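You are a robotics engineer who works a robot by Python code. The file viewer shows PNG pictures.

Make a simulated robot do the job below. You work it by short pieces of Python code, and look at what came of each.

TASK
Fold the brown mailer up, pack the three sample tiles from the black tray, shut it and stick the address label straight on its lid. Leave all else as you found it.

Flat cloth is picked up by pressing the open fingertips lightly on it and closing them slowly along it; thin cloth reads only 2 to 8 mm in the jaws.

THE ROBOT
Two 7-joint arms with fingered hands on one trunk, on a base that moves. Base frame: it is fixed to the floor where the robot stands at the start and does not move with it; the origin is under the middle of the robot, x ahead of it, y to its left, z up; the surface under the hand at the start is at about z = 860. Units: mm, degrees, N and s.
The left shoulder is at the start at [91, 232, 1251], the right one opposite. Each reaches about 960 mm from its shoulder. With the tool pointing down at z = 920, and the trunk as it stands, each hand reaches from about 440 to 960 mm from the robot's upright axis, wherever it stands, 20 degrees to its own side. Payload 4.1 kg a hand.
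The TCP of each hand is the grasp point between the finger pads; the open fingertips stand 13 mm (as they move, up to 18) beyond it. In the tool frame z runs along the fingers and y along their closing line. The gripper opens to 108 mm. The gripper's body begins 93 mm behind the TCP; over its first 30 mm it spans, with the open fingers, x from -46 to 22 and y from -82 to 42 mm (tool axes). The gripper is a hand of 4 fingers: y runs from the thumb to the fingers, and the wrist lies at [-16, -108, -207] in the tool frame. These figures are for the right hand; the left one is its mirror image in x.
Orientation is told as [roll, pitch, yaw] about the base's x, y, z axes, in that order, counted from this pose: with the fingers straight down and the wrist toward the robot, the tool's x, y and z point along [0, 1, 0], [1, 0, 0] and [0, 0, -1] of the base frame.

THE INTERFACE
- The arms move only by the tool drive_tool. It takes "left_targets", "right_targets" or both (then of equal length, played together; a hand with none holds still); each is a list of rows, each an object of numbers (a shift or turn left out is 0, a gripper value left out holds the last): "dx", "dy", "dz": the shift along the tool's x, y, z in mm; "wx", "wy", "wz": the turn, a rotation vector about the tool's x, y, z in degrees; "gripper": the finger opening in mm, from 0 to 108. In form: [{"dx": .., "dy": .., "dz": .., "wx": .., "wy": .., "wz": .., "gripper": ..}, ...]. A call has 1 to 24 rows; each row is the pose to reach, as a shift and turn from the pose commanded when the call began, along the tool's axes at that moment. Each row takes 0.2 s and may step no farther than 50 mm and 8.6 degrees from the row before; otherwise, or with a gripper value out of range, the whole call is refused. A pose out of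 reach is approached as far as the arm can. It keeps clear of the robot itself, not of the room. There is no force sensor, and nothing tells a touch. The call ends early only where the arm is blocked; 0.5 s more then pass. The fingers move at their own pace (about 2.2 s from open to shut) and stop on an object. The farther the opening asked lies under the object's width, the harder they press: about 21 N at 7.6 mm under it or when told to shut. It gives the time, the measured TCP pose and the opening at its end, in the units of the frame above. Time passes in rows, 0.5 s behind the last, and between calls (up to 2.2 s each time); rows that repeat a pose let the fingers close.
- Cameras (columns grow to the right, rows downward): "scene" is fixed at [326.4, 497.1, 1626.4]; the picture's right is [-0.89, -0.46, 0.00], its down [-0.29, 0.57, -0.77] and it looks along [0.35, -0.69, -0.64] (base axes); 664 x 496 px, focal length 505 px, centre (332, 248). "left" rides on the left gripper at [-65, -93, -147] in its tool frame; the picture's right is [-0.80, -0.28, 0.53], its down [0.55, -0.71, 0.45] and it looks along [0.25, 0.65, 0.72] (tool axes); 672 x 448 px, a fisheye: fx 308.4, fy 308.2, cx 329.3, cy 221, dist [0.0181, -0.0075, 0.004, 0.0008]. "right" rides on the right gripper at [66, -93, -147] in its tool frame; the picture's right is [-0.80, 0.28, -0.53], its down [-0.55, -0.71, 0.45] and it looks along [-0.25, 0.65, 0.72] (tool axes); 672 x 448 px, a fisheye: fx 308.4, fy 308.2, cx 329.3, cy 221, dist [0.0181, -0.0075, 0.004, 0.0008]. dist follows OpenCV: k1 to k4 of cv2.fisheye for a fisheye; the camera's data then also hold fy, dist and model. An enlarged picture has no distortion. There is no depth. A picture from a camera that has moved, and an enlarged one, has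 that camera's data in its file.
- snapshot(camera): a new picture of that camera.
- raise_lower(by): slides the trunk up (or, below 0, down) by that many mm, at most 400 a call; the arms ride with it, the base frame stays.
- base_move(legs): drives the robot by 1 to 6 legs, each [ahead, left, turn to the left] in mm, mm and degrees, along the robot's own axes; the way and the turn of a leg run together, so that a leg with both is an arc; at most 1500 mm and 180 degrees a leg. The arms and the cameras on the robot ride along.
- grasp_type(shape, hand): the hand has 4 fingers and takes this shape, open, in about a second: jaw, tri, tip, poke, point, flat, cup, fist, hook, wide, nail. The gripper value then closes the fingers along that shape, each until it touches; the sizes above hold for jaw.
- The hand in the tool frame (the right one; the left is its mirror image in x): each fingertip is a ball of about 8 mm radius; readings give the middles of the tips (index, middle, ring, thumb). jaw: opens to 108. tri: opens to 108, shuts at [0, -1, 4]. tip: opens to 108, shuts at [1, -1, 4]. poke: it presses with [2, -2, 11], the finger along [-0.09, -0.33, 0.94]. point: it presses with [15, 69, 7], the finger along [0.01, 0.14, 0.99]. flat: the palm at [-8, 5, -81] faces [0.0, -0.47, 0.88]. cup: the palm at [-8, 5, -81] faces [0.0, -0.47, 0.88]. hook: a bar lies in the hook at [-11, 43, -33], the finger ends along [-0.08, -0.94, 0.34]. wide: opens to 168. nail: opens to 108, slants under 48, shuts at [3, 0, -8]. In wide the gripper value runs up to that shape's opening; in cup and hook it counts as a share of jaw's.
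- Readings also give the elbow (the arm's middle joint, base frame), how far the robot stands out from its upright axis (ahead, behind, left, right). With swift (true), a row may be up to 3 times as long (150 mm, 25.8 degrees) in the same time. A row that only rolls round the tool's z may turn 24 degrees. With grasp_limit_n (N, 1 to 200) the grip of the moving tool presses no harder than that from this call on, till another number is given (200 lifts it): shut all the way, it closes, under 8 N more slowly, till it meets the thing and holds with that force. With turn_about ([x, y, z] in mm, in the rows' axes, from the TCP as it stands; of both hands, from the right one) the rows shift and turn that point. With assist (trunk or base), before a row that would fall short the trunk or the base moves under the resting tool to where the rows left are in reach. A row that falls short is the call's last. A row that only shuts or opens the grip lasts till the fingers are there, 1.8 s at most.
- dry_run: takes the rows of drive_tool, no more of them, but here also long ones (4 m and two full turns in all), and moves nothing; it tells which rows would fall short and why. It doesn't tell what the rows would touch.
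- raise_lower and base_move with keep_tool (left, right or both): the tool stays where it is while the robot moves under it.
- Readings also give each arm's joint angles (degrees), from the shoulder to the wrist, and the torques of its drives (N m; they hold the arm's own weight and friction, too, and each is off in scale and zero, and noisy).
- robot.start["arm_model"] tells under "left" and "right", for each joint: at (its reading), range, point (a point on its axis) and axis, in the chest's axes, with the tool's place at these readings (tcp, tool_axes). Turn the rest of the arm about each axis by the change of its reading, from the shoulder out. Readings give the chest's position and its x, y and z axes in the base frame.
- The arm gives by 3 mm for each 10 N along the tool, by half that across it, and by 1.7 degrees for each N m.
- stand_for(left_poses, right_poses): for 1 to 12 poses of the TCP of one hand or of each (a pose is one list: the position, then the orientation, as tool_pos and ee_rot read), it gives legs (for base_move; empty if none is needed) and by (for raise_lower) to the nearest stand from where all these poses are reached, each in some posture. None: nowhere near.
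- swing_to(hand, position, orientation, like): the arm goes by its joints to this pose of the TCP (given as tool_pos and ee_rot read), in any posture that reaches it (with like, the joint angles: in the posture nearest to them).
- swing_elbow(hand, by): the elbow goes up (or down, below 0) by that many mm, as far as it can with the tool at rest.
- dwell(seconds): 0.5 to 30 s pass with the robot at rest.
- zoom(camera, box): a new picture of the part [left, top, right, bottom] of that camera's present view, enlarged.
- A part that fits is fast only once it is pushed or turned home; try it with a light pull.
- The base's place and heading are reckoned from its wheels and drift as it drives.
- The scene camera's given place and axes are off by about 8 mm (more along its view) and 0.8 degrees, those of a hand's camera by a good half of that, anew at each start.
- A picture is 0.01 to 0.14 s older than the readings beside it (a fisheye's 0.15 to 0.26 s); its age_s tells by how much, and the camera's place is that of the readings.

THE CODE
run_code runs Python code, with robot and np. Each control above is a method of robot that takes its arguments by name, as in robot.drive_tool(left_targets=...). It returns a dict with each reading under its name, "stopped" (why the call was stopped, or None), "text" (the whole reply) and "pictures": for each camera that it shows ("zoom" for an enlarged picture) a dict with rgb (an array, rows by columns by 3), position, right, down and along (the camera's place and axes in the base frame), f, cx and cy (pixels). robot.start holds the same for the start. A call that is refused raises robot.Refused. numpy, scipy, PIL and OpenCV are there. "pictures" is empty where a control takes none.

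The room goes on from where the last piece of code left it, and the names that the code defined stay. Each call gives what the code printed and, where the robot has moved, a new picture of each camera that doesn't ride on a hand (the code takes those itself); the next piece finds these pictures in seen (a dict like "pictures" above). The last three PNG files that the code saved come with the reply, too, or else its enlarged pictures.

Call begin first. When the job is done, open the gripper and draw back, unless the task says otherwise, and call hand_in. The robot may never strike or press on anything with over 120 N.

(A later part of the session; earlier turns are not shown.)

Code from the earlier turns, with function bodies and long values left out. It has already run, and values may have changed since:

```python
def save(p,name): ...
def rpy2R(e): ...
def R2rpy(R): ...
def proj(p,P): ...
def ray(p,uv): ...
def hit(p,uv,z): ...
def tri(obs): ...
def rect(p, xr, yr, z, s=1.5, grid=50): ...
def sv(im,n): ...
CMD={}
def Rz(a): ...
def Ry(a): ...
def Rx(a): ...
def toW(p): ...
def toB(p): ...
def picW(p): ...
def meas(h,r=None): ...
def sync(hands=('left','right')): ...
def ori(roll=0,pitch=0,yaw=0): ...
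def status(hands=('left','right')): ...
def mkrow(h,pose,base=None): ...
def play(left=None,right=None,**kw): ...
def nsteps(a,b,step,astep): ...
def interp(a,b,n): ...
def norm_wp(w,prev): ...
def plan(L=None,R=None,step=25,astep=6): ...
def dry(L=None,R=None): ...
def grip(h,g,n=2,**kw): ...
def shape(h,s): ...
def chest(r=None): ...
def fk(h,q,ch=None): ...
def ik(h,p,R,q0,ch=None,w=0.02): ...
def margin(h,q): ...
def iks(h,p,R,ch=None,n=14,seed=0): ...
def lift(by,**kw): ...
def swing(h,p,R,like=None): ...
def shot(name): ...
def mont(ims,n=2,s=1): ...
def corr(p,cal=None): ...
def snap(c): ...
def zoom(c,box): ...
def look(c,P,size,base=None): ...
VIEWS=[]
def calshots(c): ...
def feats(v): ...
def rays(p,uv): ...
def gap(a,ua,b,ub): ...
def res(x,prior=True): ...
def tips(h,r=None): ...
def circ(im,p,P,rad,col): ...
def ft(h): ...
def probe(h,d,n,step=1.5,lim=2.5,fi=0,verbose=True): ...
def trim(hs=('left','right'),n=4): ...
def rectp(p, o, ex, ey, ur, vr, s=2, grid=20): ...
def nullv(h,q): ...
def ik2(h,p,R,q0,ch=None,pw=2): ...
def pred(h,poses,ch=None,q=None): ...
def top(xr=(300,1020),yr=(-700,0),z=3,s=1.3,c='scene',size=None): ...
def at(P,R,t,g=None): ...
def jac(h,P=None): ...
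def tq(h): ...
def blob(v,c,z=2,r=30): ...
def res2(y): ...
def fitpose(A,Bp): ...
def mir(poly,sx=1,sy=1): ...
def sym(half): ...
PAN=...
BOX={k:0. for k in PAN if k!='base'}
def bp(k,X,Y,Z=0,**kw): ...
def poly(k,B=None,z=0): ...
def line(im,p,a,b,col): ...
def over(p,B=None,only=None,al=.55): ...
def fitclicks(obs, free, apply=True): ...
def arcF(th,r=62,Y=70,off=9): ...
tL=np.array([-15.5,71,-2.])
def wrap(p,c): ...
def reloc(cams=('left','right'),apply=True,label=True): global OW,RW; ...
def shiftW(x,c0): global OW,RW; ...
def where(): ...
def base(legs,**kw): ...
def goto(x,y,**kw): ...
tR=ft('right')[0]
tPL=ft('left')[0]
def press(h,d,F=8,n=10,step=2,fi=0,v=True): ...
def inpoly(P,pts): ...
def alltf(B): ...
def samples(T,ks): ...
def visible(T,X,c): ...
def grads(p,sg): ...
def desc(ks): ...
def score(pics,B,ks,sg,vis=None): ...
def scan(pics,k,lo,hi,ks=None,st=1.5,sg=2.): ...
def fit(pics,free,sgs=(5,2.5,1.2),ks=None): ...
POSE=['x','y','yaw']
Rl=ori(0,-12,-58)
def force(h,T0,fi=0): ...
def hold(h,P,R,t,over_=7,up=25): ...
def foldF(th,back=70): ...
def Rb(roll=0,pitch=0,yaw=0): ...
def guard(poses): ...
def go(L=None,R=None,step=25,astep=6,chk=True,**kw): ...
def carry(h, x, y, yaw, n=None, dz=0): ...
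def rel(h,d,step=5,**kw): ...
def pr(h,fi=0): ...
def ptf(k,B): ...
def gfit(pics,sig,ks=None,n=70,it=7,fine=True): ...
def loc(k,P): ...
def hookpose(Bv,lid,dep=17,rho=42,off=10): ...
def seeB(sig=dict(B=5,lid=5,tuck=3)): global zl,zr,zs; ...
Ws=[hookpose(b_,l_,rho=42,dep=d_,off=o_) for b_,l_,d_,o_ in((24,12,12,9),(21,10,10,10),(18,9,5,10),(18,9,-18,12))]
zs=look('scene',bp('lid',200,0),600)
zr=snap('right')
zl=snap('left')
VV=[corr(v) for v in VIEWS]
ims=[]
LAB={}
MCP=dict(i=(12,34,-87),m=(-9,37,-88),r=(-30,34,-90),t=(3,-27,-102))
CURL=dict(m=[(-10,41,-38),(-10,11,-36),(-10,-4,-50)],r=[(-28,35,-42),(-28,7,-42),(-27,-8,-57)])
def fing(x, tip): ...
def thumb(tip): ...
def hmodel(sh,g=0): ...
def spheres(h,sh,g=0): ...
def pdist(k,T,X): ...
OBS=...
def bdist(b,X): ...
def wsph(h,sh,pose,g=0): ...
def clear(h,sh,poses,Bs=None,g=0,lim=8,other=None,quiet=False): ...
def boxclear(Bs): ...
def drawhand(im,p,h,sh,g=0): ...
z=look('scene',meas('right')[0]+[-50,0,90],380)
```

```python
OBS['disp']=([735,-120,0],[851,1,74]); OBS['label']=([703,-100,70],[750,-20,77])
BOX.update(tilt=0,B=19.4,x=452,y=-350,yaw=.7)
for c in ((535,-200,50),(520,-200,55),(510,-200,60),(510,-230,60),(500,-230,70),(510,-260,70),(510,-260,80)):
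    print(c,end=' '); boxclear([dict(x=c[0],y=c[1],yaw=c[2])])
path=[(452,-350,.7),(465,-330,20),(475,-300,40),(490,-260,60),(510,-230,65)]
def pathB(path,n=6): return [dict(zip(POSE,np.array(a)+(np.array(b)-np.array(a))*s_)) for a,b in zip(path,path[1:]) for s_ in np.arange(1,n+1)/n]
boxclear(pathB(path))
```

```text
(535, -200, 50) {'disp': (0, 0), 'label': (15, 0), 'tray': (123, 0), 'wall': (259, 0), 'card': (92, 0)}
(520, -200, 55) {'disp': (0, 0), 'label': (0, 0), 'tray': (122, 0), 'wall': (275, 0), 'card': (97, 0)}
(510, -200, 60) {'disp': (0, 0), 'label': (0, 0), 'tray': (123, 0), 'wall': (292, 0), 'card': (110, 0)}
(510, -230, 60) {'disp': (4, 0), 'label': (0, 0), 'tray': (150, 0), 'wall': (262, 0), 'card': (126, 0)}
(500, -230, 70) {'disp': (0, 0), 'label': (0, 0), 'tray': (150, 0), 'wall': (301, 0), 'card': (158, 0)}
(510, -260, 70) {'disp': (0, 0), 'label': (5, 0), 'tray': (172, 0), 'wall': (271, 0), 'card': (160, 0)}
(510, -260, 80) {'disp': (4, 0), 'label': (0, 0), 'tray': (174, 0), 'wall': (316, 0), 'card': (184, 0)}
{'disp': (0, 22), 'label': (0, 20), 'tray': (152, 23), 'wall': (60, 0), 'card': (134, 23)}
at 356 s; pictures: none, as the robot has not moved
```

```python
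path=[(452,-350,.7),(470,-345,10),(475,-335,40),(485,-325,70)]
boxclear(pathB(path))
keep=dict(BOX)
for x0,y0 in((-45,44),(-90,110)):
    ch=(np.array([x0+5,y0-5,467.]),np.eye(3)); print(x0,y0); q=None
    for c in path:
        BOX.update(zip(POSE,c)); q=pred('right',[(bp('F',-141,48),Rb(0,0,0))],ch,q)
    pred('right',[at(bp('base',0,-10,9),Rb(0,-10,-45),(2.5,1,3.5)),at(bp('base',-91,0,12),Rb(0,-25,-50),tR)],ch)
    pred('left',[at(bp('B',81.3+62,0,-9,B=t),Rb(0,-32,-160),tL) for t in(22,90,135)],ch)
ths=list(range(22,140,8))
clear('left','point',[at(bp('B',81.3+62,0,-9,B=t),Rb(0,-32,-160),tL) for t in ths],[dict(B=t) for t in ths])
clear('right','poke',[at(bp('base',0,-10,9),Rb(0,-10,-45),(2.5,1,3.5))]*10,[dict(B=t) for t in ths[:10]])
clear('right','point',[at(bp('base',-91,0,12),Rb(0,-22,-50),tR)]*len(ths),[dict(B=t) for t in ths])
BOX.update(keep)
```

```text
{'disp': (29, 17), 'label': (28, 5), 'tray': (226, 17), 'wall': (58, 0), 'card': (213, 16)}
-45 44
r [ 373. -303.   61.] [0. 0. 1.] e 0.0 q [-7, 68, -36, 138, 9, -62, 66] m 6 elb [  16. -547.  309.] wr [ 265. -320.  268.]
r [ 384. -311.   61.] [ 0.  0. 10.] e 0.0 q [-5, 75, -39, 135, 14, -50, 61] m 9 elb [  31. -562.  347.] wr [ 280. -346.  268.]
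r [ 384. -349.   61.] [ 0.  0. 40.] e 0.0 q [15, 93, -62, 127, 35, -16, 31] m 17 elb [  77. -579.  466.] wr [ 311. -431.  268.]
r [ 413. -383.   61.] [ 0.  0. 70.] e 0.0 q [6, 79, -26, 113, 102, -51, -54] m 31 elb [  78. -569.  384.] wr [ 391. -490.  268.]
r [ 494. -331.   13.] [  0. -10.  25.] e 0.0 q [9, 70, -47, 111, 22, -22, 42] m 33 elb [  89. -548.  323.] wr [ 372. -406.  198.]
r [ 402. -446.  -16.] [ -0. -25.  20.] e 0.0 q [-23, 61, -20, 99, 6, 8, 42] m 43 elb [ -65. -525.  287.] wr [ 233. -524.  126.]
l [ 549. -132.  -23.] [ -0. -32. -90.] e 0.0 q [56, 13, -97, 50, 7, 33, 52] m 36 elb [359. 283. 257.] wr [565.  69.  95.]
l [ 531. -181.   24.] [ -0. -32. -90.] e 0.0 q [61, 13, -98, 61, 10, 24, 53] m 36 elb [376. 276. 284.] wr [547.  20. 142.]
l [ 515. -225.   12.] [ -0. -32. -90.] e 0.0 q [61, 7, -99, 57, 16, 22, 49] m 30 elb [369. 237. 276.] wr [532. -23. 130.]
-90 110
r [ 373. -303.   61.] [0. 0. 1.] e 0.0 q [-5, 75, -33, 128, 19, -50, 64] m 16 elb [ -12. -498.  353.] wr [ 265. -320.  268.]
r [ 384. -311.   61.] [ 0.  0. 10.] e 0.0 q [-2, 79, -36, 125, 26, -40, 54] m 19 elb [   0. -505.  379.] wr [ 280. -346.  268.]
r [ 384. -349.   61.] [ 0.  0. 40.] e 0.0 q [5, 87, -36, 117, 80, -27, -12] m 27 elb [  20. -512.  432.] wr [ 311. -431.  268.]
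r [ 413. -383.   61.] [ 0.  0. 70.] e 0.0 q [10, 72, -19, 96, 105, -65, -65] m 48 elb [  57. -489.  347.] wr [ 391. -490.  268.]
r [ 494. -331.   13.] [  0. -10.  25.] e 0.0 q [19, 74, -55, 100, 42, -13, 29] m 44 elb [  80. -487.  357.] wr [ 372. -406.  198.]
r [ 402. -446.  -16.] [ -0. -25.  20.] e 0.0 q [-12, 68, -29, 86, 15, 17, 42] m 54 elb [ -50. -480.  309.] wr [ 233. -524.  126.]
l [ 549. -132.  -23.] [ -0. -32. -90.] e 5.9 q [66, -9, -147, 21, 66, 50, 46] m 0 elb [298. 212. 275.] wr [556.  70.  98.]
l [ 531. -181.   24.] [ -0. -32. -90.] e 0.0 q [68, -6, -117, 29, 34, 40, 53] m 17 elb [312. 215. 295.] wr [547.  20. 142.]
l [ 515. -225.   12.] [ -0. -32. -90.] e 4.3 q [71, -17, -147, 21, 69, 43, 48] m 0 elb [284. 161. 294.] wr [525. -22. 132.]
l point lid/i1 -10@0; B/i2 -9@0; lid/i2 -9@0; lid/palm -9@0; B/i3 -9@0; lid/i3 -9@0; lid/m1 -5@0; lid/r1 1@0; table/m2 4@0; table/m3 4@0; table/i3 5@0; table/t1 6@0; table/r2 7@0; table/t2 7@0; table/r3 7@0; table/t3 8@0
r poke base/i3 -0@0; table/i3 2@0
r point F/i3 1@0; table/i3 5@0; F/i2 5@0; base/i3 6@0
at 356 s; pictures: none, as the robot has not moved
```

```python
rel('left',[0,0,25],step=8)
go(L=[CMD['left'][0]+[0,0,105],at([480,-100,190],Rl,tPL),at([520,160,200],ori(0,-20,-50),tPL)])
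shape('left','point')
go(R=[([640,-300,230],ori(0,-5,0))]); shape('right','jaw'); grip('right',50)
goto(-62,70); trim()
go(R=[([480,-300,170],ori(0,0,0)),([373,-303,135],ori(0,0,0))]); status()
def views(P=None,size=650):
    global zs,zr,zl
    robot.dwell(seconds=.5); P=bp('base',40,0,40) if P is None else P
    zs=look('scene',P,size); zr=snap('right'); zl=snap('left'); return [zs,zr,zl]
def show(name='a.png',s=.66): sv(mont([over(zs),over(zr),over(zl)],3,s),name)
BOX['F']=92
gfit(views(),dict(x=3,y=3,yaw=1,B=2,lid=2,F=2)); show()
```

```text
None robot [-64.6  67.5   0.5] [753.0, 289.0, 629.0, 641.0]
trim left [ 0.6 -0.   0. ] [ 0.05 -0.17  0.01]
trim right [ 2.3 -1.3 -1.7] [-0.05  0.05 -0.08]
L [504.8 192.5 207.6] [ -0.4 -20.4 -49.7] w 103.6 point err [0.3 0.5 0.5] [0.  0.1 0. ] elb [243. 619. 459.] q [65, 73, -90, 127, 9, -20, 72]
R [ 371.5 -302.8  134.8] [ 0.2 -0.2 -0.2] w 50.3 jaw err [-1.5  0.2 -0.2] [ 0.2 -0.2 -0.2] elb [  76. -547.  513.] q [37, 100, -84, 143, 7, -48, 97]
fit {'x': 453.7, 'y': -351.2, 'yaw': 0.6, 'B': 19.9, 'lid': 14.3, 'F': 88.8} 1309
at 379 s; pictures: scene, a.png
```

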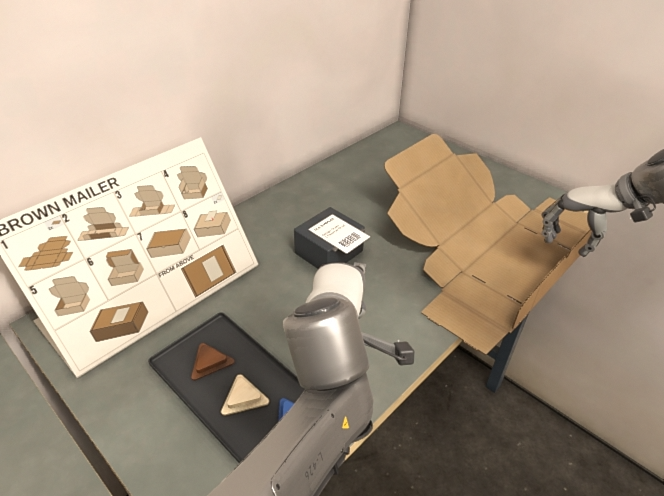

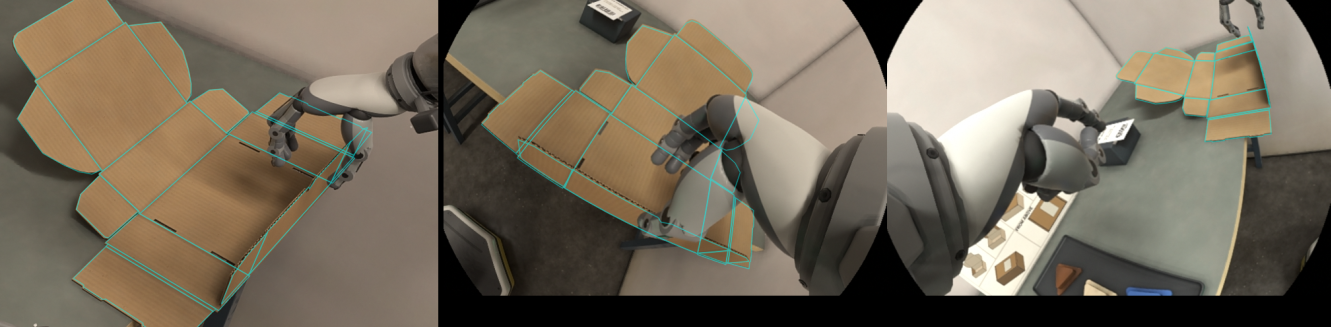

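```python
BOX['F']=91
Rg=Rb(0,0,0); PG=bp('F',-81.3-60,48)
go(R=[(PG+[0,0,50],Rg),(PG,Rg)],step=15); grip('right',0,n=3,grasp_limit_n=10); status(['right'])
def carry_to(h,cs,step=15):
    for c in cs:
        ok=go(**{h[0].upper():carry(h,*c)},step=step); BOX.update(zip(POSE,map(float,c)))
        if not ok: return False
    return True
carry_to('right',[(470,-345,10),(475,-337,35)]); status(['right'])
gfit(views(),dict(x=4,y=4,yaw=2)); show('a.png')
if abs(BOX['yaw']-35)<4 and abs(BOX['x']-475)<10:
    carry_to('right',[(485,-325,70)]); status(['right'])
    gfit(views(),dict(x=4,y=4,yaw=2)); show('b.png')
```

```text
R [ 372.2 -302.4   60.9] [ 0.1 -0.2  0.6] w 0.0 jaw err [-0.7  1.7 -0.1] [ 0.1 -0.2 -0. ] elb [  95. -545.  457.] q [33, 91, -87, 134, -4, -46, 102]
R [ 380.9 -343.7   61. ] [ 0.   0.1 35.1] w 0.0 jaw err [-0.8 -0.   0. ] [-0.1  0.1  0.1] elb [  85. -546.  495.] q [40, 97, -93, 120, -2, -6, 74]
fit {'x': 472.1, 'y': -359.8, 'yaw': 23.4} 957
at 389 s; pictures: scene, a.png
```

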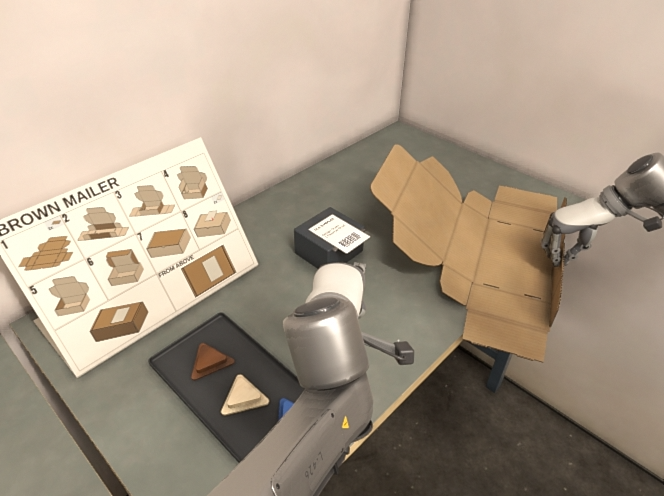

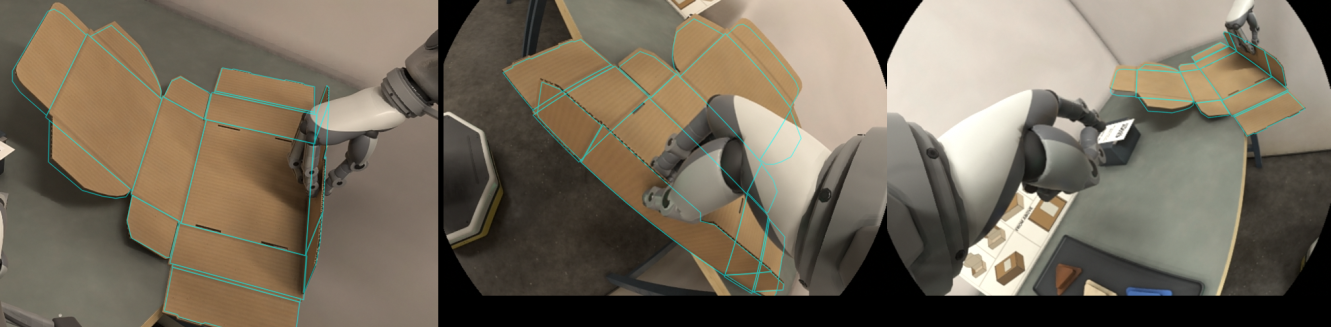

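```python
print(ft('right'))
grip('right',0,n=3,grasp_limit_n=200); rel('right',[0,0,2]); print(ft('right'))
gfit(views(),dict(x=4,y=4,yaw=3,tilt=1.5,F=2)); 
carry_to('right',[(478,-335,50)]); status(['right'])
gfit(views(),dict(x=5,y=5,yaw=4,tilt=1.5)); show('a.png'); boxclear([{}])
```

```text
[[  8.7   5.2   5.2]
 [-10.3   3.3   4.2]
 [-26.    1.4  -1.7]
 [  0.5 -11.5   3.3]]
[[ 11.1   1.8   3.9]
 [-10.3   3.3   4.2]
 [-28.4   2.1  -0.5]
 [  0.5 -11.5   3.3]]
fit {'x': 470.3, 'y': -344.0, 'yaw': 32.0, 'tilt': 2.1, 'F': 93.6} 1102
R [ 392.  -362.    62.3] [ 0.2 -0.1 53. ] w 0.0 jaw err [-1.7  0.  -0.7] [0.2 0.1 0. ] elb [ 115. -538.  513.] q [59, 95, -112, 109, -7, 15, 68]
fit {'x': 482.0, 'y': -345.3, 'yaw': 44.1, 'tilt': 2.4} 990
{'disp': (77, 0), 'label': (68, 0), 'tray': (268, 0), 'wall': (98, 0), 'card': (242, 0)}
at 393 s; pictures: scene, a.png
```

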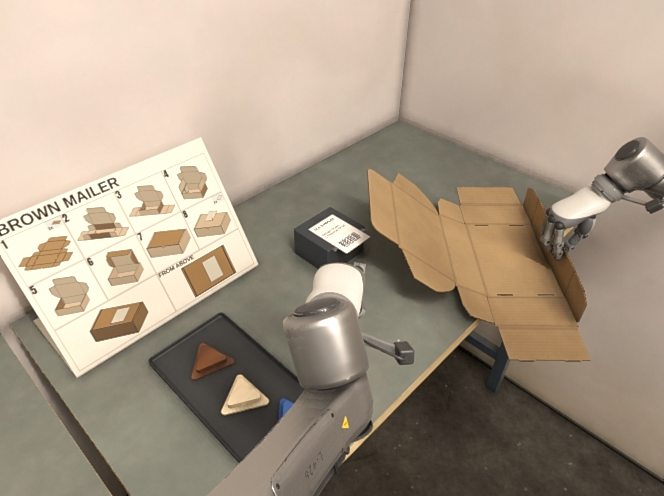

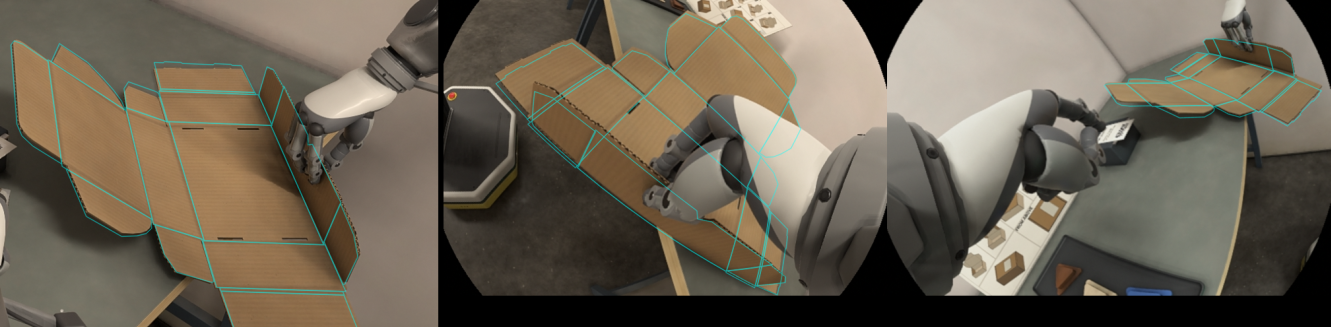

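```python
rel('right',[0,0,2])
carry_to('right',[(490,-322,70)]); status(['right'])
gfit(views(),dict(x=5,y=5,yaw=4,tilt=1.5)); boxclear([{}])
grip('right',50); rel('right',[0,0,65],step=15)
BOX['tilt']=0; gfit(views(),dict(x=4,y=4,yaw=3,B=2,F=2)); show('a.png'); boxclear([{}]); status(['right'])
```

```text
R [ 417.3 -374.8   64.9] [-0.1 -0.3 78.8] w 0.0 jaw err [-0.7  0.9 -0.1] [ 0.3 -0.2 -0.1] elb [ 163. -526.  497.] q [65, 88, -114, 92, -17, 40, 61]
fit {'x': 491.4, 'y': -323.1, 'yaw': 70.4, 'tilt': 0.5} 1042
{'disp': (33, 0), 'label': (34, 0), 'tray': (227, 0), 'wall': (210, 0), 'card': (213, 0)}
fit {'x': 487.8, 'y': -319.3, 'yaw': 70.4, 'B': 24.2, 'F': 91.1} 1572
{'disp': (44, 0), 'label': (46, 0), 'tray': (244, 0), 'wall': (213, 0), 'card': (222, 0)}
R [ 417.6 -374.1  129.9] [-0.1 -0.2 78.8] w 49.7 jaw err [-0.4  1.6 -0.1] [ 0.2 -0.1 -0.1] elb [ 140. -531.  530.] q [72, 94, -114, 96, -23, 45, 69]
at 401 s; pictures: scene, a.png
```

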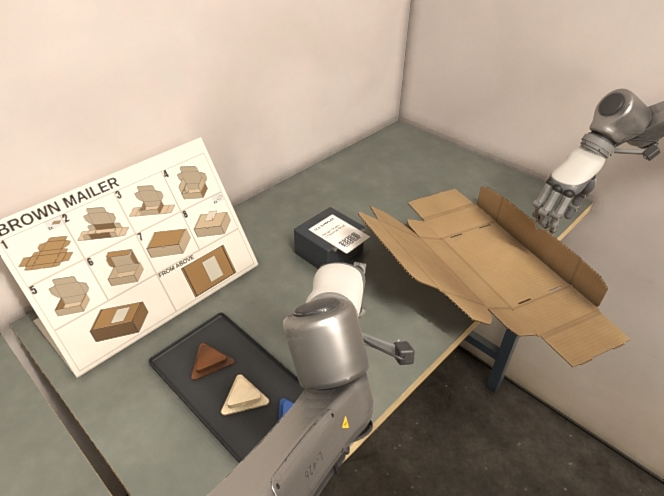

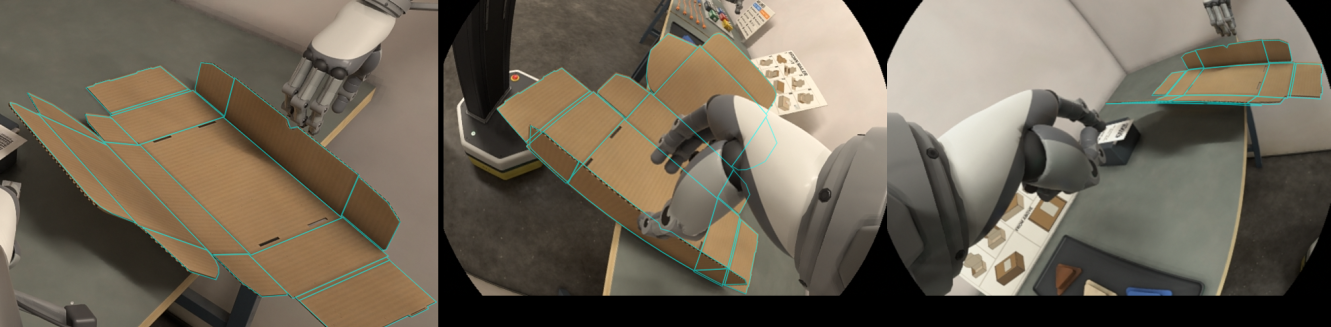

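```python
go(R=[([440,-375,170],Rb(0,-10,-20))]); shape('right','poke'); 
tPR=np.array([2.5,1,3.5]); Rr=Rb(0,-10,-45); Rl=Rb(0,-32,-160); YP=-15
tL=ft('left')[0]; print(tL)
PH=bp('base',0,YP)
appr=[at(bp('base',330,YP,110),Rl,tL),at(bp('base',290,YP,60),Rl,tL),at(bp('base',230,YP,22),Rl,tL),at(bp('base',190,YP,14),Rl,tL),at(bp('base',152,YP,13),Rl,tL)]
P=plan(L=appr)['left']; clear('left','point',P); print(len(P))
pred('left',appr)
P=plan(R=[at(PH+[0,0,110],Rr,tPR),at(PH+[0,0,9],Rr,tPR)])['right']; clear('right','poke',P); pred('right',P[-1:])
print(dry(L=appr)['text'].split('\n')[0])
```

```text
[-14.3  67.9  -0.3]
l point lid/i1 -4@19; lid/i2 -4@19; lid/i3 -4@19; B/i2 -2@19; B/i3 -1@19; lid/palm 2@19; table/m2 5@19; lid/m1 5@19; table/m3 6@19; table/i3 6@19; table/t1 8@19
20
l [627.  44.  75.] [  0. -32. -90.] e 0.0 q [63, 28, -90, 48, -5, 51, 66] m 46 elb [364. 397. 311.] wr [641. 246. 193.]
l [613.   6.  25.] [  0. -32. -90.] e 0.0 q [61, 21, -94, 42, 0, 49, 60] m 40 elb [359. 356. 283.] wr [628. 208. 143.]
l [593. -50. -13.] [  0. -32. -90.] e 0.0 q [60, 13, -99, 37, 8, 47, 56] m 35 elb [351. 306. 262.] wr [608. 151. 105.]
l [580. -88. -21.] [  0. -32. -90.] e 0.0 q [60, 9, -101, 36, 11, 44, 54] m 32 elb [347. 281. 258.] wr [594. 114.  97.]
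l [ 567. -124.  -22.] [  0. -32. -90.] e 0.0 q [61, 6, -103, 36, 14, 41, 53] m 29 elb [344. 259. 257.] wr [582.  78.  96.]
r poke base/i3 0@9; table/i3 2@9
r [ 502. -327.   13.] [  0. -10.  25.] e 0.0 q [13, 73, -49, 108, 31, -20, 37] m 36 elb [  90. -525.  330.] wr [ 380. -403.  198.]
every row is in reach
at 405 s; pictures: scene
```

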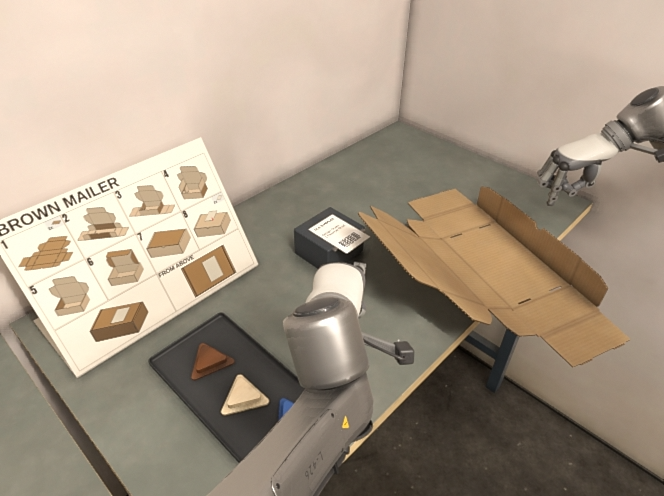

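```python
tPR=ft('right')[0]; print(tPR)
go(R=[at(PH+[0,0,130],Rr,tPR)]); hold('right',PH,Rr,tPR,over_=8); status(['right'])
go(L=appr[:3],step=20); trim('left'); tL=ft('left')[0]
go(L=appr[2:],step=8); pr('left')
def arcB(th,r=64,Y=YP,off=9): return bp('B',81.3+r,Y,-off,B=th)
go(L=[at(arcB(t,r=np.interp(t,[20,45],[71,64])),Rl,tL) for t in range(22,61,4)],step=8); pr('left'); pr('right')
BOX.update(B=60,lid=16); gfit(views(),dict(x=3,y=3,yaw=2,B=5,lid=4)); show('a.png')
```

```text
[1.5 6.6 5. ]
R [ 496.1 -327.9   12.7] [  0.  -10.3  25.4] w 0.0 poke err [0.2 1.  5.9] [ 0.1 -0.3  0. ] elb [ 116. -534.  373.] q [24, 78, -67, 103, -1, -10, 75]
trim left [-0.1 -1.3 -0.5] [0.3  0.02 0.21]
l tip [ 553.1 -181.2   15.4] [-14.9  67.6  -0.1] e [ 0.9 -0.5  1.3]
l tip [ 542.1 -205.7   49.8] [-15.2  65.8   0.7] e [0.1 1.4 0.8]
r tip [ 495.8 -326.2   12.4] [2.2 1.1 2.7] e [-0.6 -0.   8.1]
fit {'x': 491.1, 'y': -320.7, 'yaw': 70.2, 'B': 51.1, 'lid': 22.0} 801
at 423 s; pictures: scene, a.png
```

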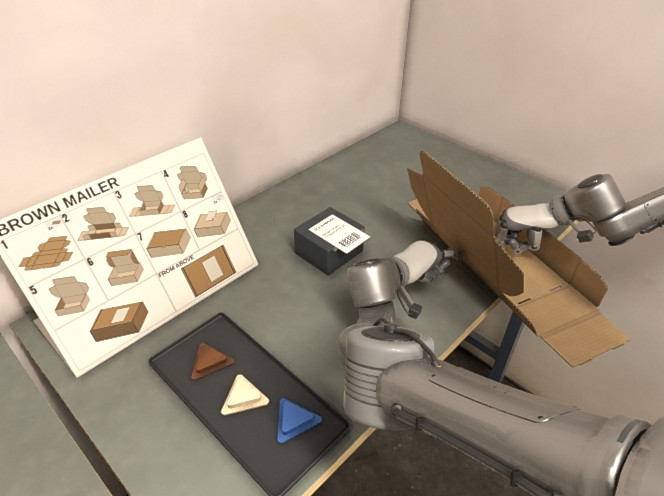

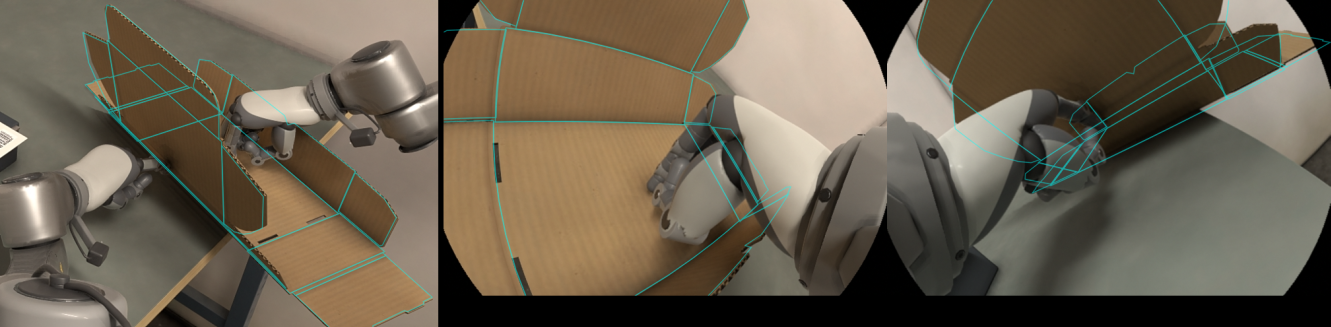

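```python
for t in (90,100,105,110,115): print(t,end=' '); clear('right','poke',[meas('right')],[dict(B=t,lid=22)],lim=15)
go(L=[at(arcB(t),Rl,tL) for t in range(62,99,4)],step=8); pr('left'); pr('right')
BOX.update(B=95,lid=22); gfit(views(),dict(x=3,y=3,yaw=2,B=5,lid=4)); show('a.png')
```

```text
90 r poke base/i3 2@0; table/i3 4@0
100 r poke base/i3 2@0; table/i3 4@0
105 r poke base/i3 2@0; table/i3 4@0; lid/palm 4@0; lid/i1 8@0
110 r poke tuck/wrist -8@0; lid/palm -8@0; lid/i1 -3@0; base/i3 2@0; table/i3 4@0; lid/wrist 4@0; lid/m1 6@0; dL/cam 8@0; lid/cam 9@0
115 r poke tuck/wrist -33@0; lid/palm -17@0; lid/wrist -15@0; lid/i1 -9@0; dL/cam -8@0; lid/cam -6@0; lid/m1 -6@0; base/i3 2@0; table/i3 4@0; lid/r1 5@0; lid/t1 13@0
l tip [ 532.9 -248.4   68. ] [-14.5  69.1  -0.7] e [0.7 1.3 1. ]
r tip [ 485.4 -330.3   10.3] [ 3.8 -9.9 -1.5] e [ 0.2 -0.6  3.7]
fit {'x': 479.5, 'y': -326.8, 'yaw': 66.4, 'B': 89.5, 'lid': 15.9} 635
at 426 s; pictures: scene, a.png
```

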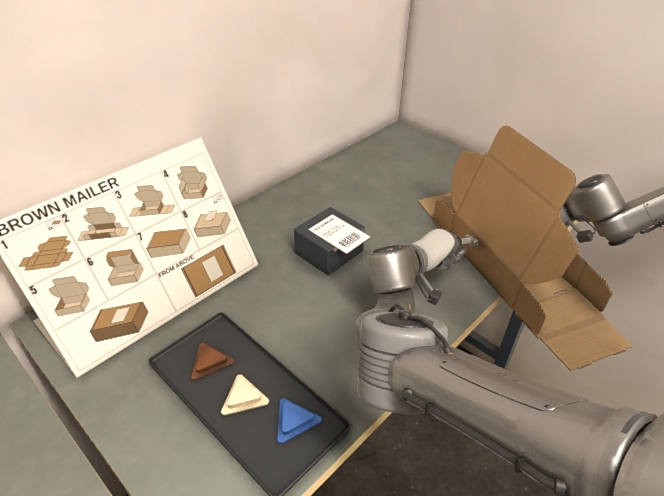

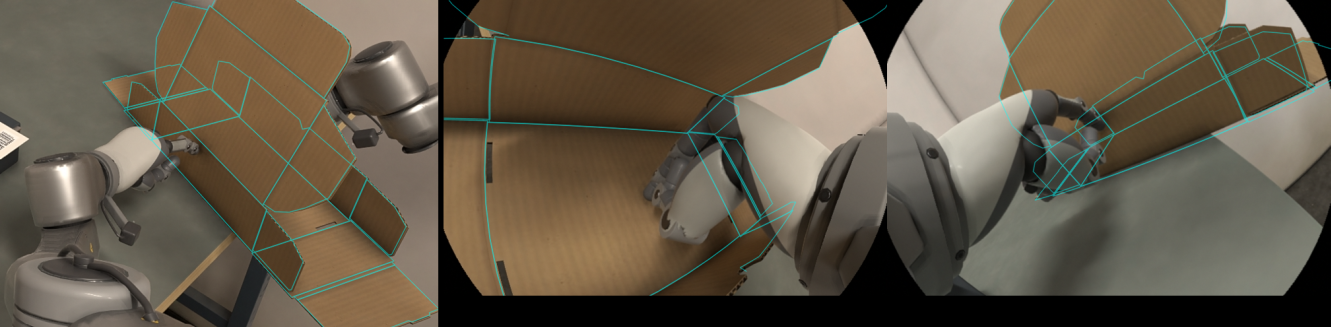

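```python
go(L=[at(arcB(t),Rl,tL) for t in range(84,35,-6)],step=8); pr('left'); pr('right')
rel('right',[0,0,25],step=6); rel('right',[-10,-20,105],step=20)
BOX.update(B=48,lid=16); gfit(views(),dict(x=3,y=3,yaw=2,B=6,lid=4,F=2)); show('a.png')
shape('right','point')
Rr=Rb(0,-27,-42); tR=np.array([15.3,68,0])
PS=bp('base',-81.3-10,YP,11)
Ws=[at(PS+Rz(BOX['yaw'])@[-25,0,110],Rr,tR),at(PS+Rz(BOX['yaw'])@[-20,0,5],Rr,tR),at(PS,Rr,tR)]
clear('right','point',plan(R=Ws)['right']); pred('right',Ws)
for t in (130,140,145): print(t,end=' '); clear('right','point',Ws[-1:],[dict(B=t,lid=16)],lim=15)
```

```text
l tip [ 549.1 -204.1   30.5] [-14.7  67.1   0.2] e [ 1.1  1.2 -0.5]
r tip [ 485.4 -328.8   11.3] [ 4.6 -8.4 -0.9] e [-1.  -0.5  5. ]
fit {'x': 478.2, 'y': -325.0, 'yaw': 66.9, 'B': 49.4, 'lid': 17.8, 'F': 91.5} 923
r point F/i3 1@12; table/i3 4@12; base/i3 6@12; F/i2 7@12
r [ 398. -477.   91.] [  0. -27.  25.] e 0.0 q [-29, 76, -9, 99, 1, 20, 60] m 37 elb [ -72. -540.  372.] wr [ 232. -572.  226.]
r [ 400. -473.  -14.] [  0. -27.  25.] e 0.0 q [-18, 69, -25, 89, 10, 22, 43] m 48 elb [ -46. -524.  308.] wr [ 234. -568.  121.]
r [ 408. -454.  -19.] [  0. -27.  25.] e 0.0 q [-17, 67, -26, 90, 10, 19, 42] m 49 elb [ -43. -520.  298.] wr [ 242. -549.  116.]
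130 r point F/i3 1@0; table/i3 4@0; base/i3 6@0; F/i2 7@0
140 r point F/i3 1@0; table/i3 4@0; base/i3 6@0; F/i2 7@0
145 r point F/i3 1@0; table/i3 4@0; base/i3 6@0; tuck/palm 6@0; F/i2 7@0; lid/palm 12@0
at 434 s; pictures: scene, a.png
```

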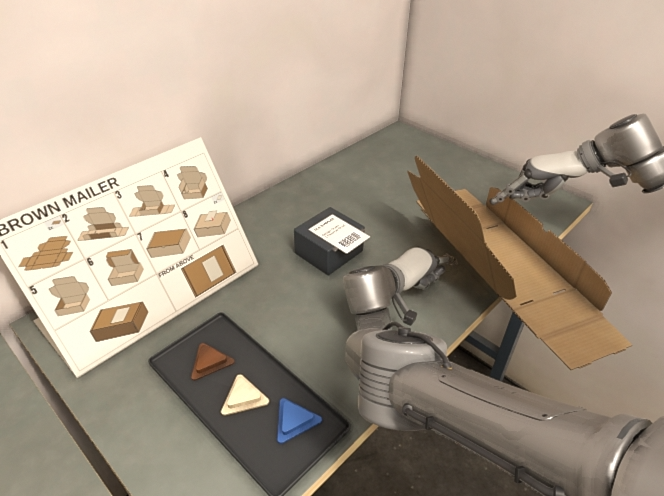

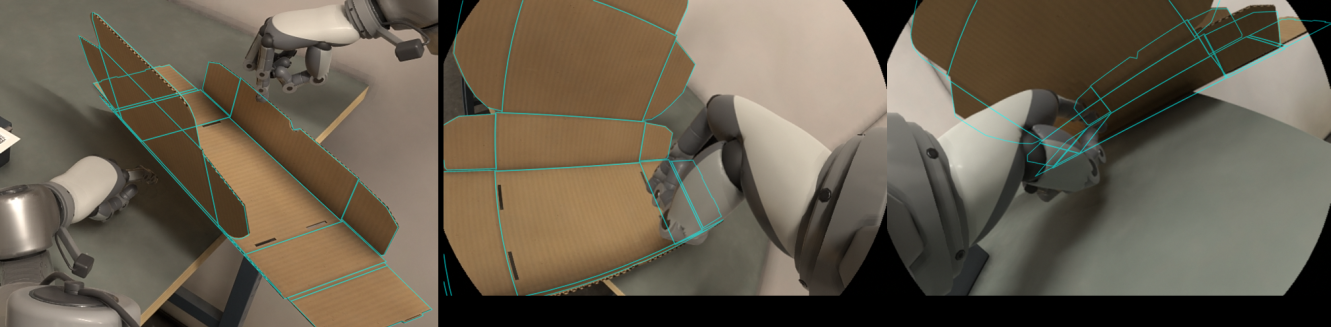

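```python
YP=-32; tR=ft('right')[0]; print(tR)
PS=bp('base',-81.3-9,YP,10)
Ws=[at(PS+Rz(BOX['yaw'])@[-25,0,110],Rr,tR),at(PS+Rz(BOX['yaw'])@[-20,0,6],Rr,tR)]
go(R=Ws,step=20); trim('right'); tR=ft('right')[0]; go(R=[at(PS,Rr,tR)],step=5); pr('right')
Rl=Rb(0,-32,-157)
def arcB(th,r=64,Y=None,off=9): return bp('B',81.3+r,YP if Y is None else Y,-off,B=th)
go(L=[at(arcB(40,r=70),Rl,tL)],step=8)
go(L=[at(arcB(t,r=np.interp(t,[50,90],[71,63])),Rl,tL) for t in range(44,101,4)],step=8); pr('left'); pr('right')
BOX.update(B=95); gfit(views(),dict(x=3,y=3,yaw=2,B=5,lid=3,F=2)); show('a.png')
```

```text
[14.3 66.2  2.4]
trim right [ 0.6 -0.   1.4] [ 0.08 -0.18 -0.12]
r tip [ 469.7 -420.8   11.1] [13.8 63.1  2.5] e [-2.5 -0.1 -0.1]
l tip [ 538.3 -262.1   67.2] [-15.   67.8  -0.4] e [0.6 1.9 1.9]
r tip [ 473.4 -417.3   12.7] [15.4 68.   1. ] e [-1.5  0.5 -2. ]
fit {'x': 479.0, 'y': -327.6, 'yaw': 67.3, 'B': 104.1, 'lid': 14.9, 'F': 93.3} 455
at 448 s; pictures: scene, a.png
```

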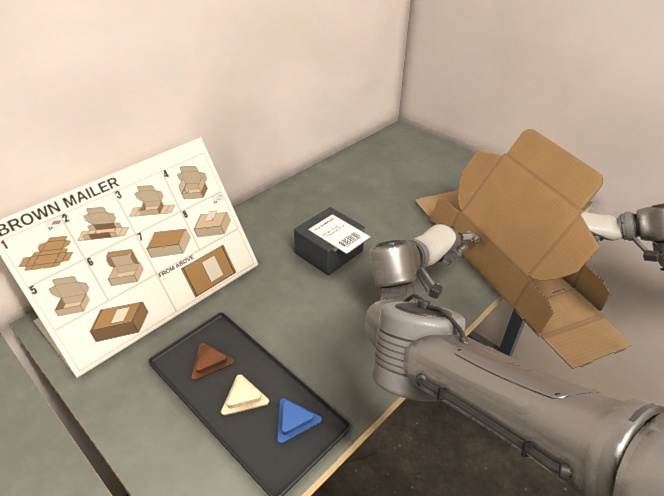

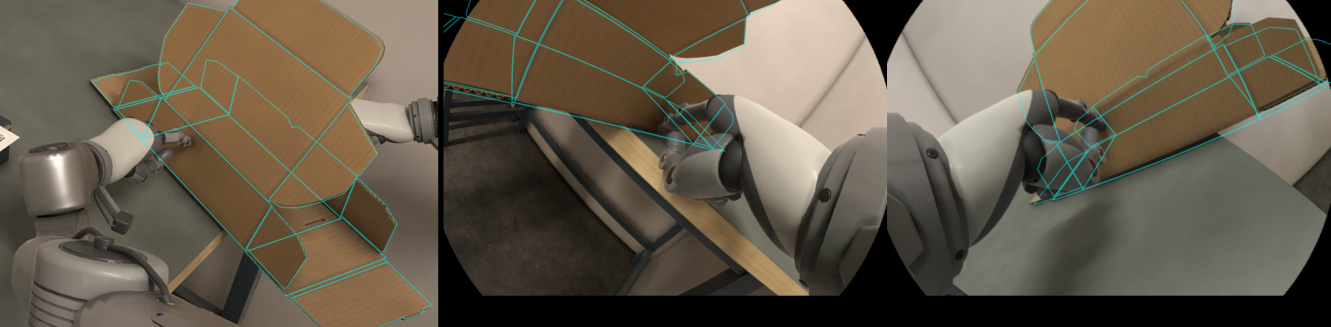

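```python
def foldB(th,th0,back=70):
    go(L=[at(arcB(t,r=63),Rl,tL) for t in np.linspace(th0,th,int((th-th0)/4)+2)],step=8); pr('left'); pr('right')
    BOX.update(B=th); gfit(views(),dict(B=4,lid=3)); show('a.png')
    go(L=[at(arcB(t,r=63),Rl,tL) for t in np.linspace(th,back,int((th-back)/6)+2)],step=10)
    BOX.update(B=th-41); gfit(views(),dict(x=2,y=2,yaw=1,B=4,lid=3)); show('b.png')
BOX['lid']=17; foldB(126,100)
```

```text
l tip [ 527.9 -289.8   61.1] [-15.   67.8  -0.4] e [0.5 1.9 3.2]
r tip [ 472.9 -417.2   13.4] [15.3 67.9 -0.1] e [-1.5  0.9 -2.2]
fit {'B': 122.0, 'lid': 25.0} 396
fit {'x': 481.5, 'y': -318.4, 'yaw': 67.4, 'B': 90.8, 'lid': 18.3} 587
at 454 s; pictures: scene, a.png, b.png
```

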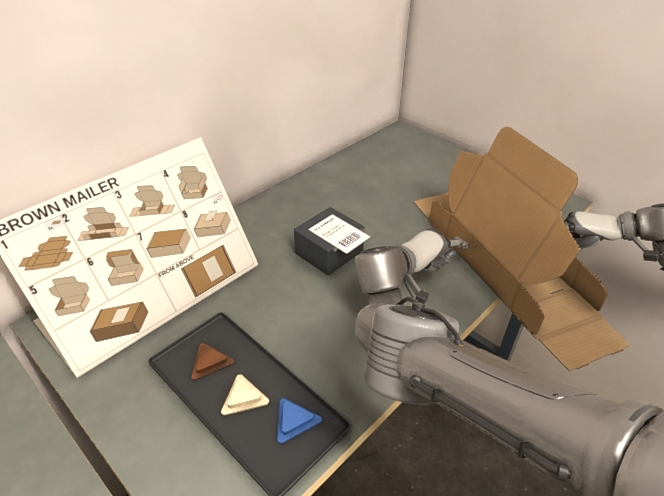

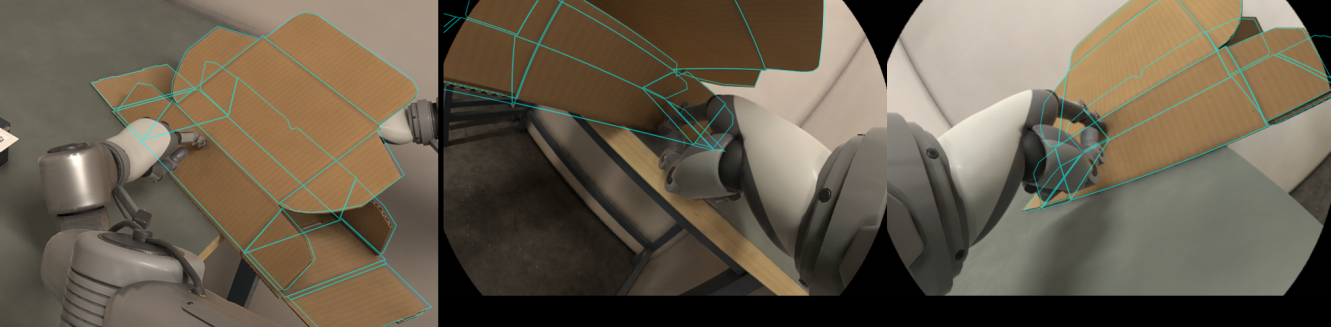

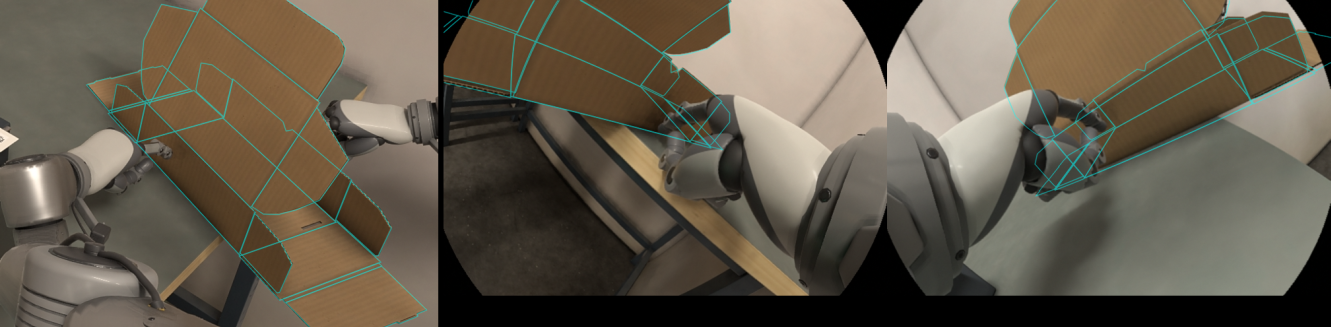

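```python
d=Rz(BOX['yaw'])
go(R=[CMD['right'][0]+d@[-25,0,10],CMD['right'][0]+d@[-25,40,120]],L=[CMD['left'][0]+d@[40,0,10],CMD['left'][0]+d@[60,60,50]],step=15)
go(L=[([400,-60,130],ori(0,-20,-40))],R=[([350,-400,150],ori(0,-12,5))]); status()
robot.dwell(seconds=.5)
c=bp('base',0,130,40); z1=look('scene',c,330); z2=look('left',c,330); z3=look('right',bp('base',0,60,40),400); z4=look('scene',bp('base',40,0,100),600)
gfit([z1,z2,z3,z4],dict(x=2,y=2,yaw=1,B=2,F=2,lid=2)); 
for k in('eFL','eBL','oL','iL','dL'): pass
fit([z1,z2,z3,z4],['eFL','eBL','oL','dL'],sgs=(2.5,1.2))
sv(mont([over(z1),over(z2)]),'a.png'); sv(over(z3),'b.png')
```

```text
L [398.2 -58.1 130.4] [ -0.2 -20.5 -40.2] w 103.3 point err [-1.8  1.9  0.4] [-0.5 -0.3 -0.3] elb [296. 396. 210.] q [45, 24, -82, 125, -6, -73, 69]
R [ 347.1 -398.7  150. ] [  0.  -12.1   5.1] w 103.6 point err [-2.9  1.3 -0. ] [ 0.  -0.1  0.1] elb [ -81. -544.  478.] q [-51, 88, 7, 132, -1, -24, 82]
fit {'x': 481.7, 'y': -320.3, 'yaw': 67.6, 'B': 92.8, 'F': 93.7, 'lid': 14.7} 1198
fit {'eFL': 0.2, 'eBL': 0.5, 'oL': -0.3, 'dL': -0.3} 422
at 461 s; pictures: scene, a.png, b.png
```

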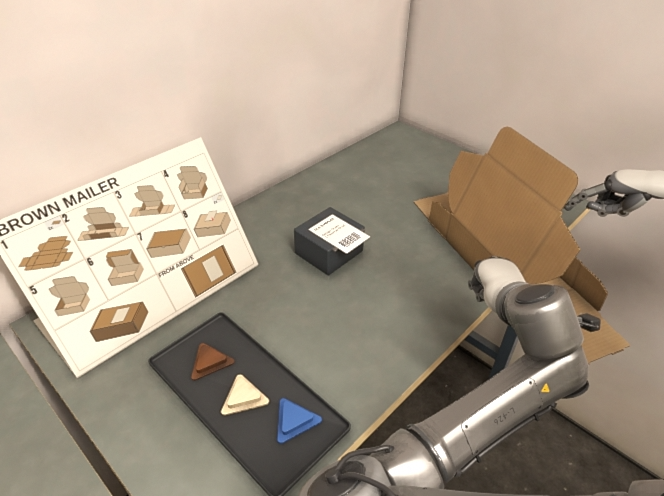

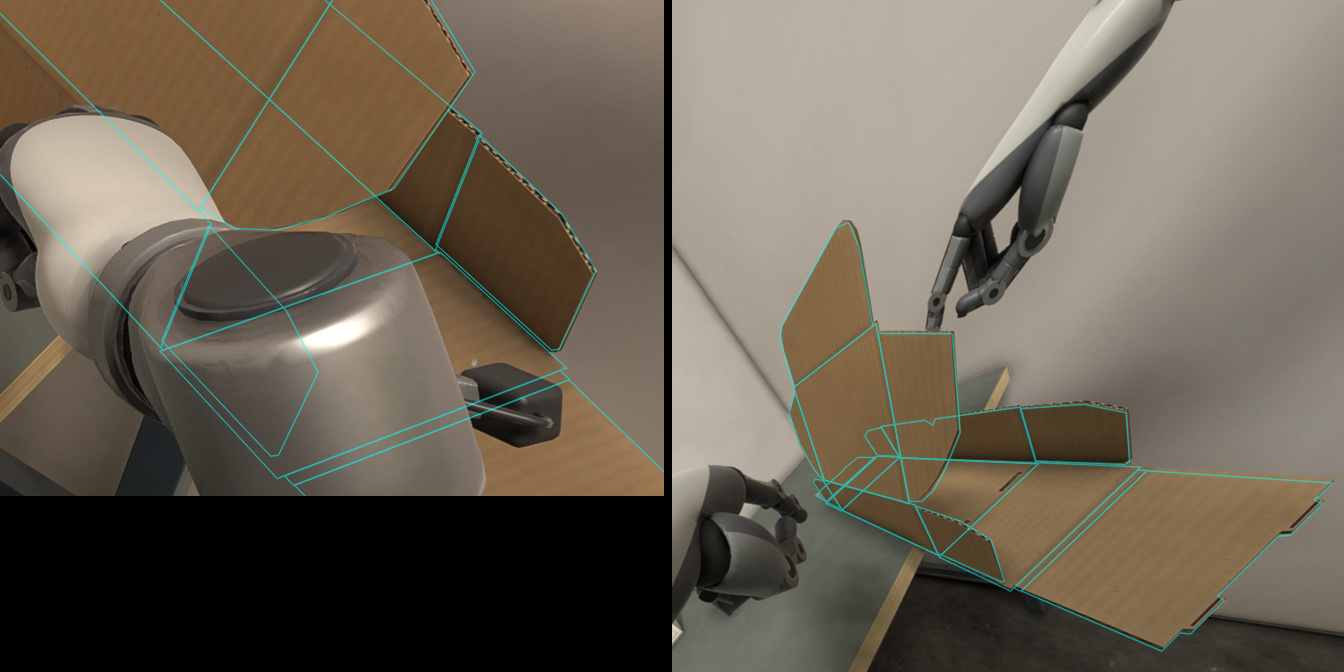

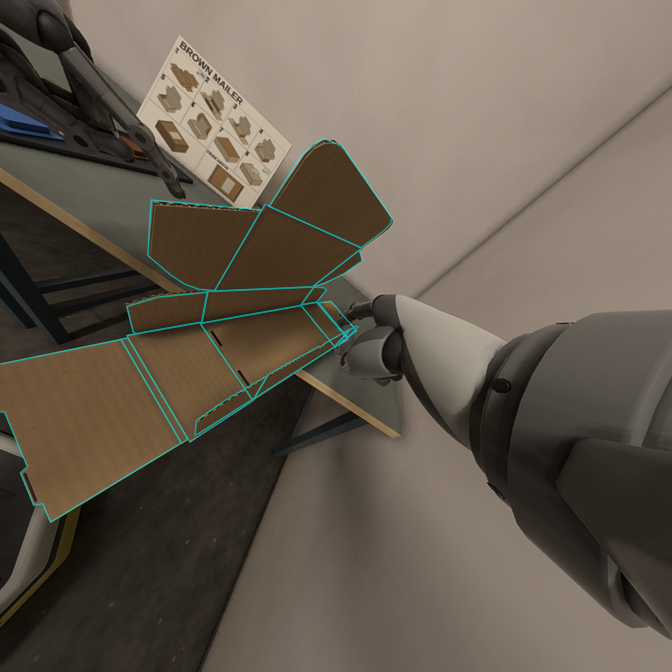

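```python
shape('left','poke'); shape('right','poke')
tPL=np.array([-2.5,1,3.2]); tPR=np.array([2.5,1,3.5])
Rl=Rb(0,-12,-80); PH=bp('base',12,0,9); HL=at(PH,Rl,tPL)
clear('left','poke',[HL],lim=20); pred('left',[HL])
oth=wsph('left','poke',HL)
for hd in (-20,-35):
    Rr=Rb(0,-8,hd); ths=[100,90,70,50]
    Ws=[at(bp('F',-81.3-62,-50,9,F=t),Rr,tPR) for t in ths]
    clear('right','poke',Ws,[dict(F=min(t,93)) for t in ths],lim=15,other=oth); pred('right',Ws[::3])
```

```text
l poke dL/wrist -17@0; lid/wrist -9@0; base/i3 -0@0; lid/palm -0@0; table/i3 2@0; tuck/wrist 8@0; lid/r1 10@0; base/i2 18@0
l [ 485. -306.   13.] [ -0. -12. -12.] e 8.7 q [74, -23, -106, 49, 27, -61, 108] m 0 elb [285.  69. 311.] wr [ 344. -245.  194.]
r poke F/i3 -0@1; F/t2 5@0; F/t3 5@0; F/i2 9@1
r [ 505. -399.   64.] [ 0. -8. 48.] e 0.0 q [33, 82, -70, 81, -23, 32, 86] m 63 elb [ 132. -536.  414.] wr [ 426. -511.  254.]
r [ 485. -448.   58.] [ 0. -8. 48.] e 0.0 q [27, 83, -66, 77, -19, 37, 80] m 64 elb [ 113. -541.  411.] wr [ 406. -559.  247.]
r poke F/i3 -0@1; F/t2 4@0; F/t3 4@0; F/i2 8@1; F/m2 14@1; F/m3 15@1
r [ 505. -399.   64.] [-0. -8. 33.] e 0.0 q [39, 87, -83, 94, -3, 11, 80] m 50 elb [ 126. -540.  446.] wr [ 399. -486.  254.]
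r [ 485. -448.   58.] [-0. -8. 33.] e 0.0 q [28, 88, -71, 88, -8, 18, 81] m 56 elb [  99. -546.  435.] wr [ 379. -535.  247.]
at 464 s; pictures: scene
```

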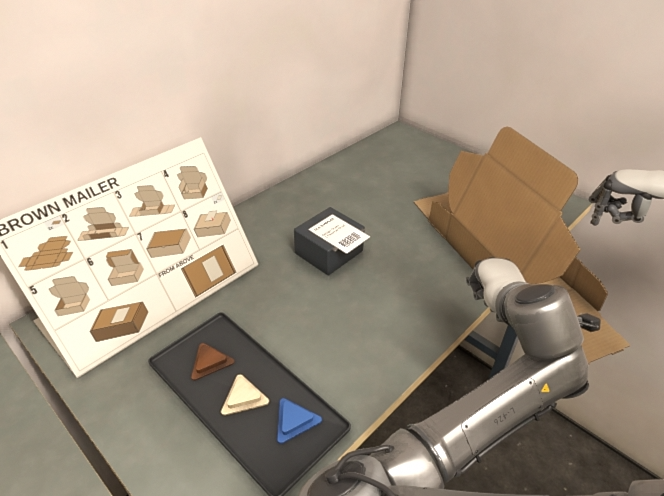

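```python
path=[(482,-320,67.6),(500,-220,60),(515,-140,50),(528,-100,45)]; boxclear(pathB(path))
shape('right','jaw'); grip('right',50)
go(L=[([420,120,150],ori(0,-20,-45)),([450,260,200],ori(0,-20,-45))])
Rg=Rb(0,0,0); PG=bp('F',-81.3-60,-25)
Ws=[(PG+[0,0,90],Rg),(PG,Rg)]; clear('right','jaw',plan(R=Ws)['right'],g=50,lim=12); pred('right',Ws)
go(R=Ws,step=20); grip('right',0,n=3); rel('right',[0,0,1.5]); status(['right'])
carry_to('right',path[1:3]); gfit(views(),dict(x=5,y=5,yaw=4)); boxclear([{}]); show()
```

```text
{'disp': (49, 17), 'label': (46, 17), 'tray': (101, 17), 'wall': (213, 0), 'card': (296, 17)}
r jaw clear
r [ 475. -401.  151.] [ 0.  0. 68.] e 13.1 q [-66, 147, 3, 95, 40, 42, 36] m 0 elb [ 225. -423.  627.] wr [ 434. -497.  367.]
r [ 475. -401.   61.] [ 0.  0. 68.] e 69.3 q [-66, 147, 5, 109, 68, 24, 5] m 0 elb [ 226. -422.  627.] wr [ 389. -461.  328.]
R [ 475.5 -400.5   61.4] [ 0.   0.  67.9] w 0.0 jaw err [ 0.1  0.8 -1. ] [0.  0.  0.3] elb [ 147. -529.  422.] q [38, 81, -71, 77, -38, 48, 84]
fit {'x': 512.8, 'y': -142.2, 'yaw': 50.3} 930
{'disp': (76, 0), 'label': (76, 0), 'tray': (169, 0), 'wall': (318, 0), 'card': (326, 0)}
at 483 s; pictures: scene, a.png
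```

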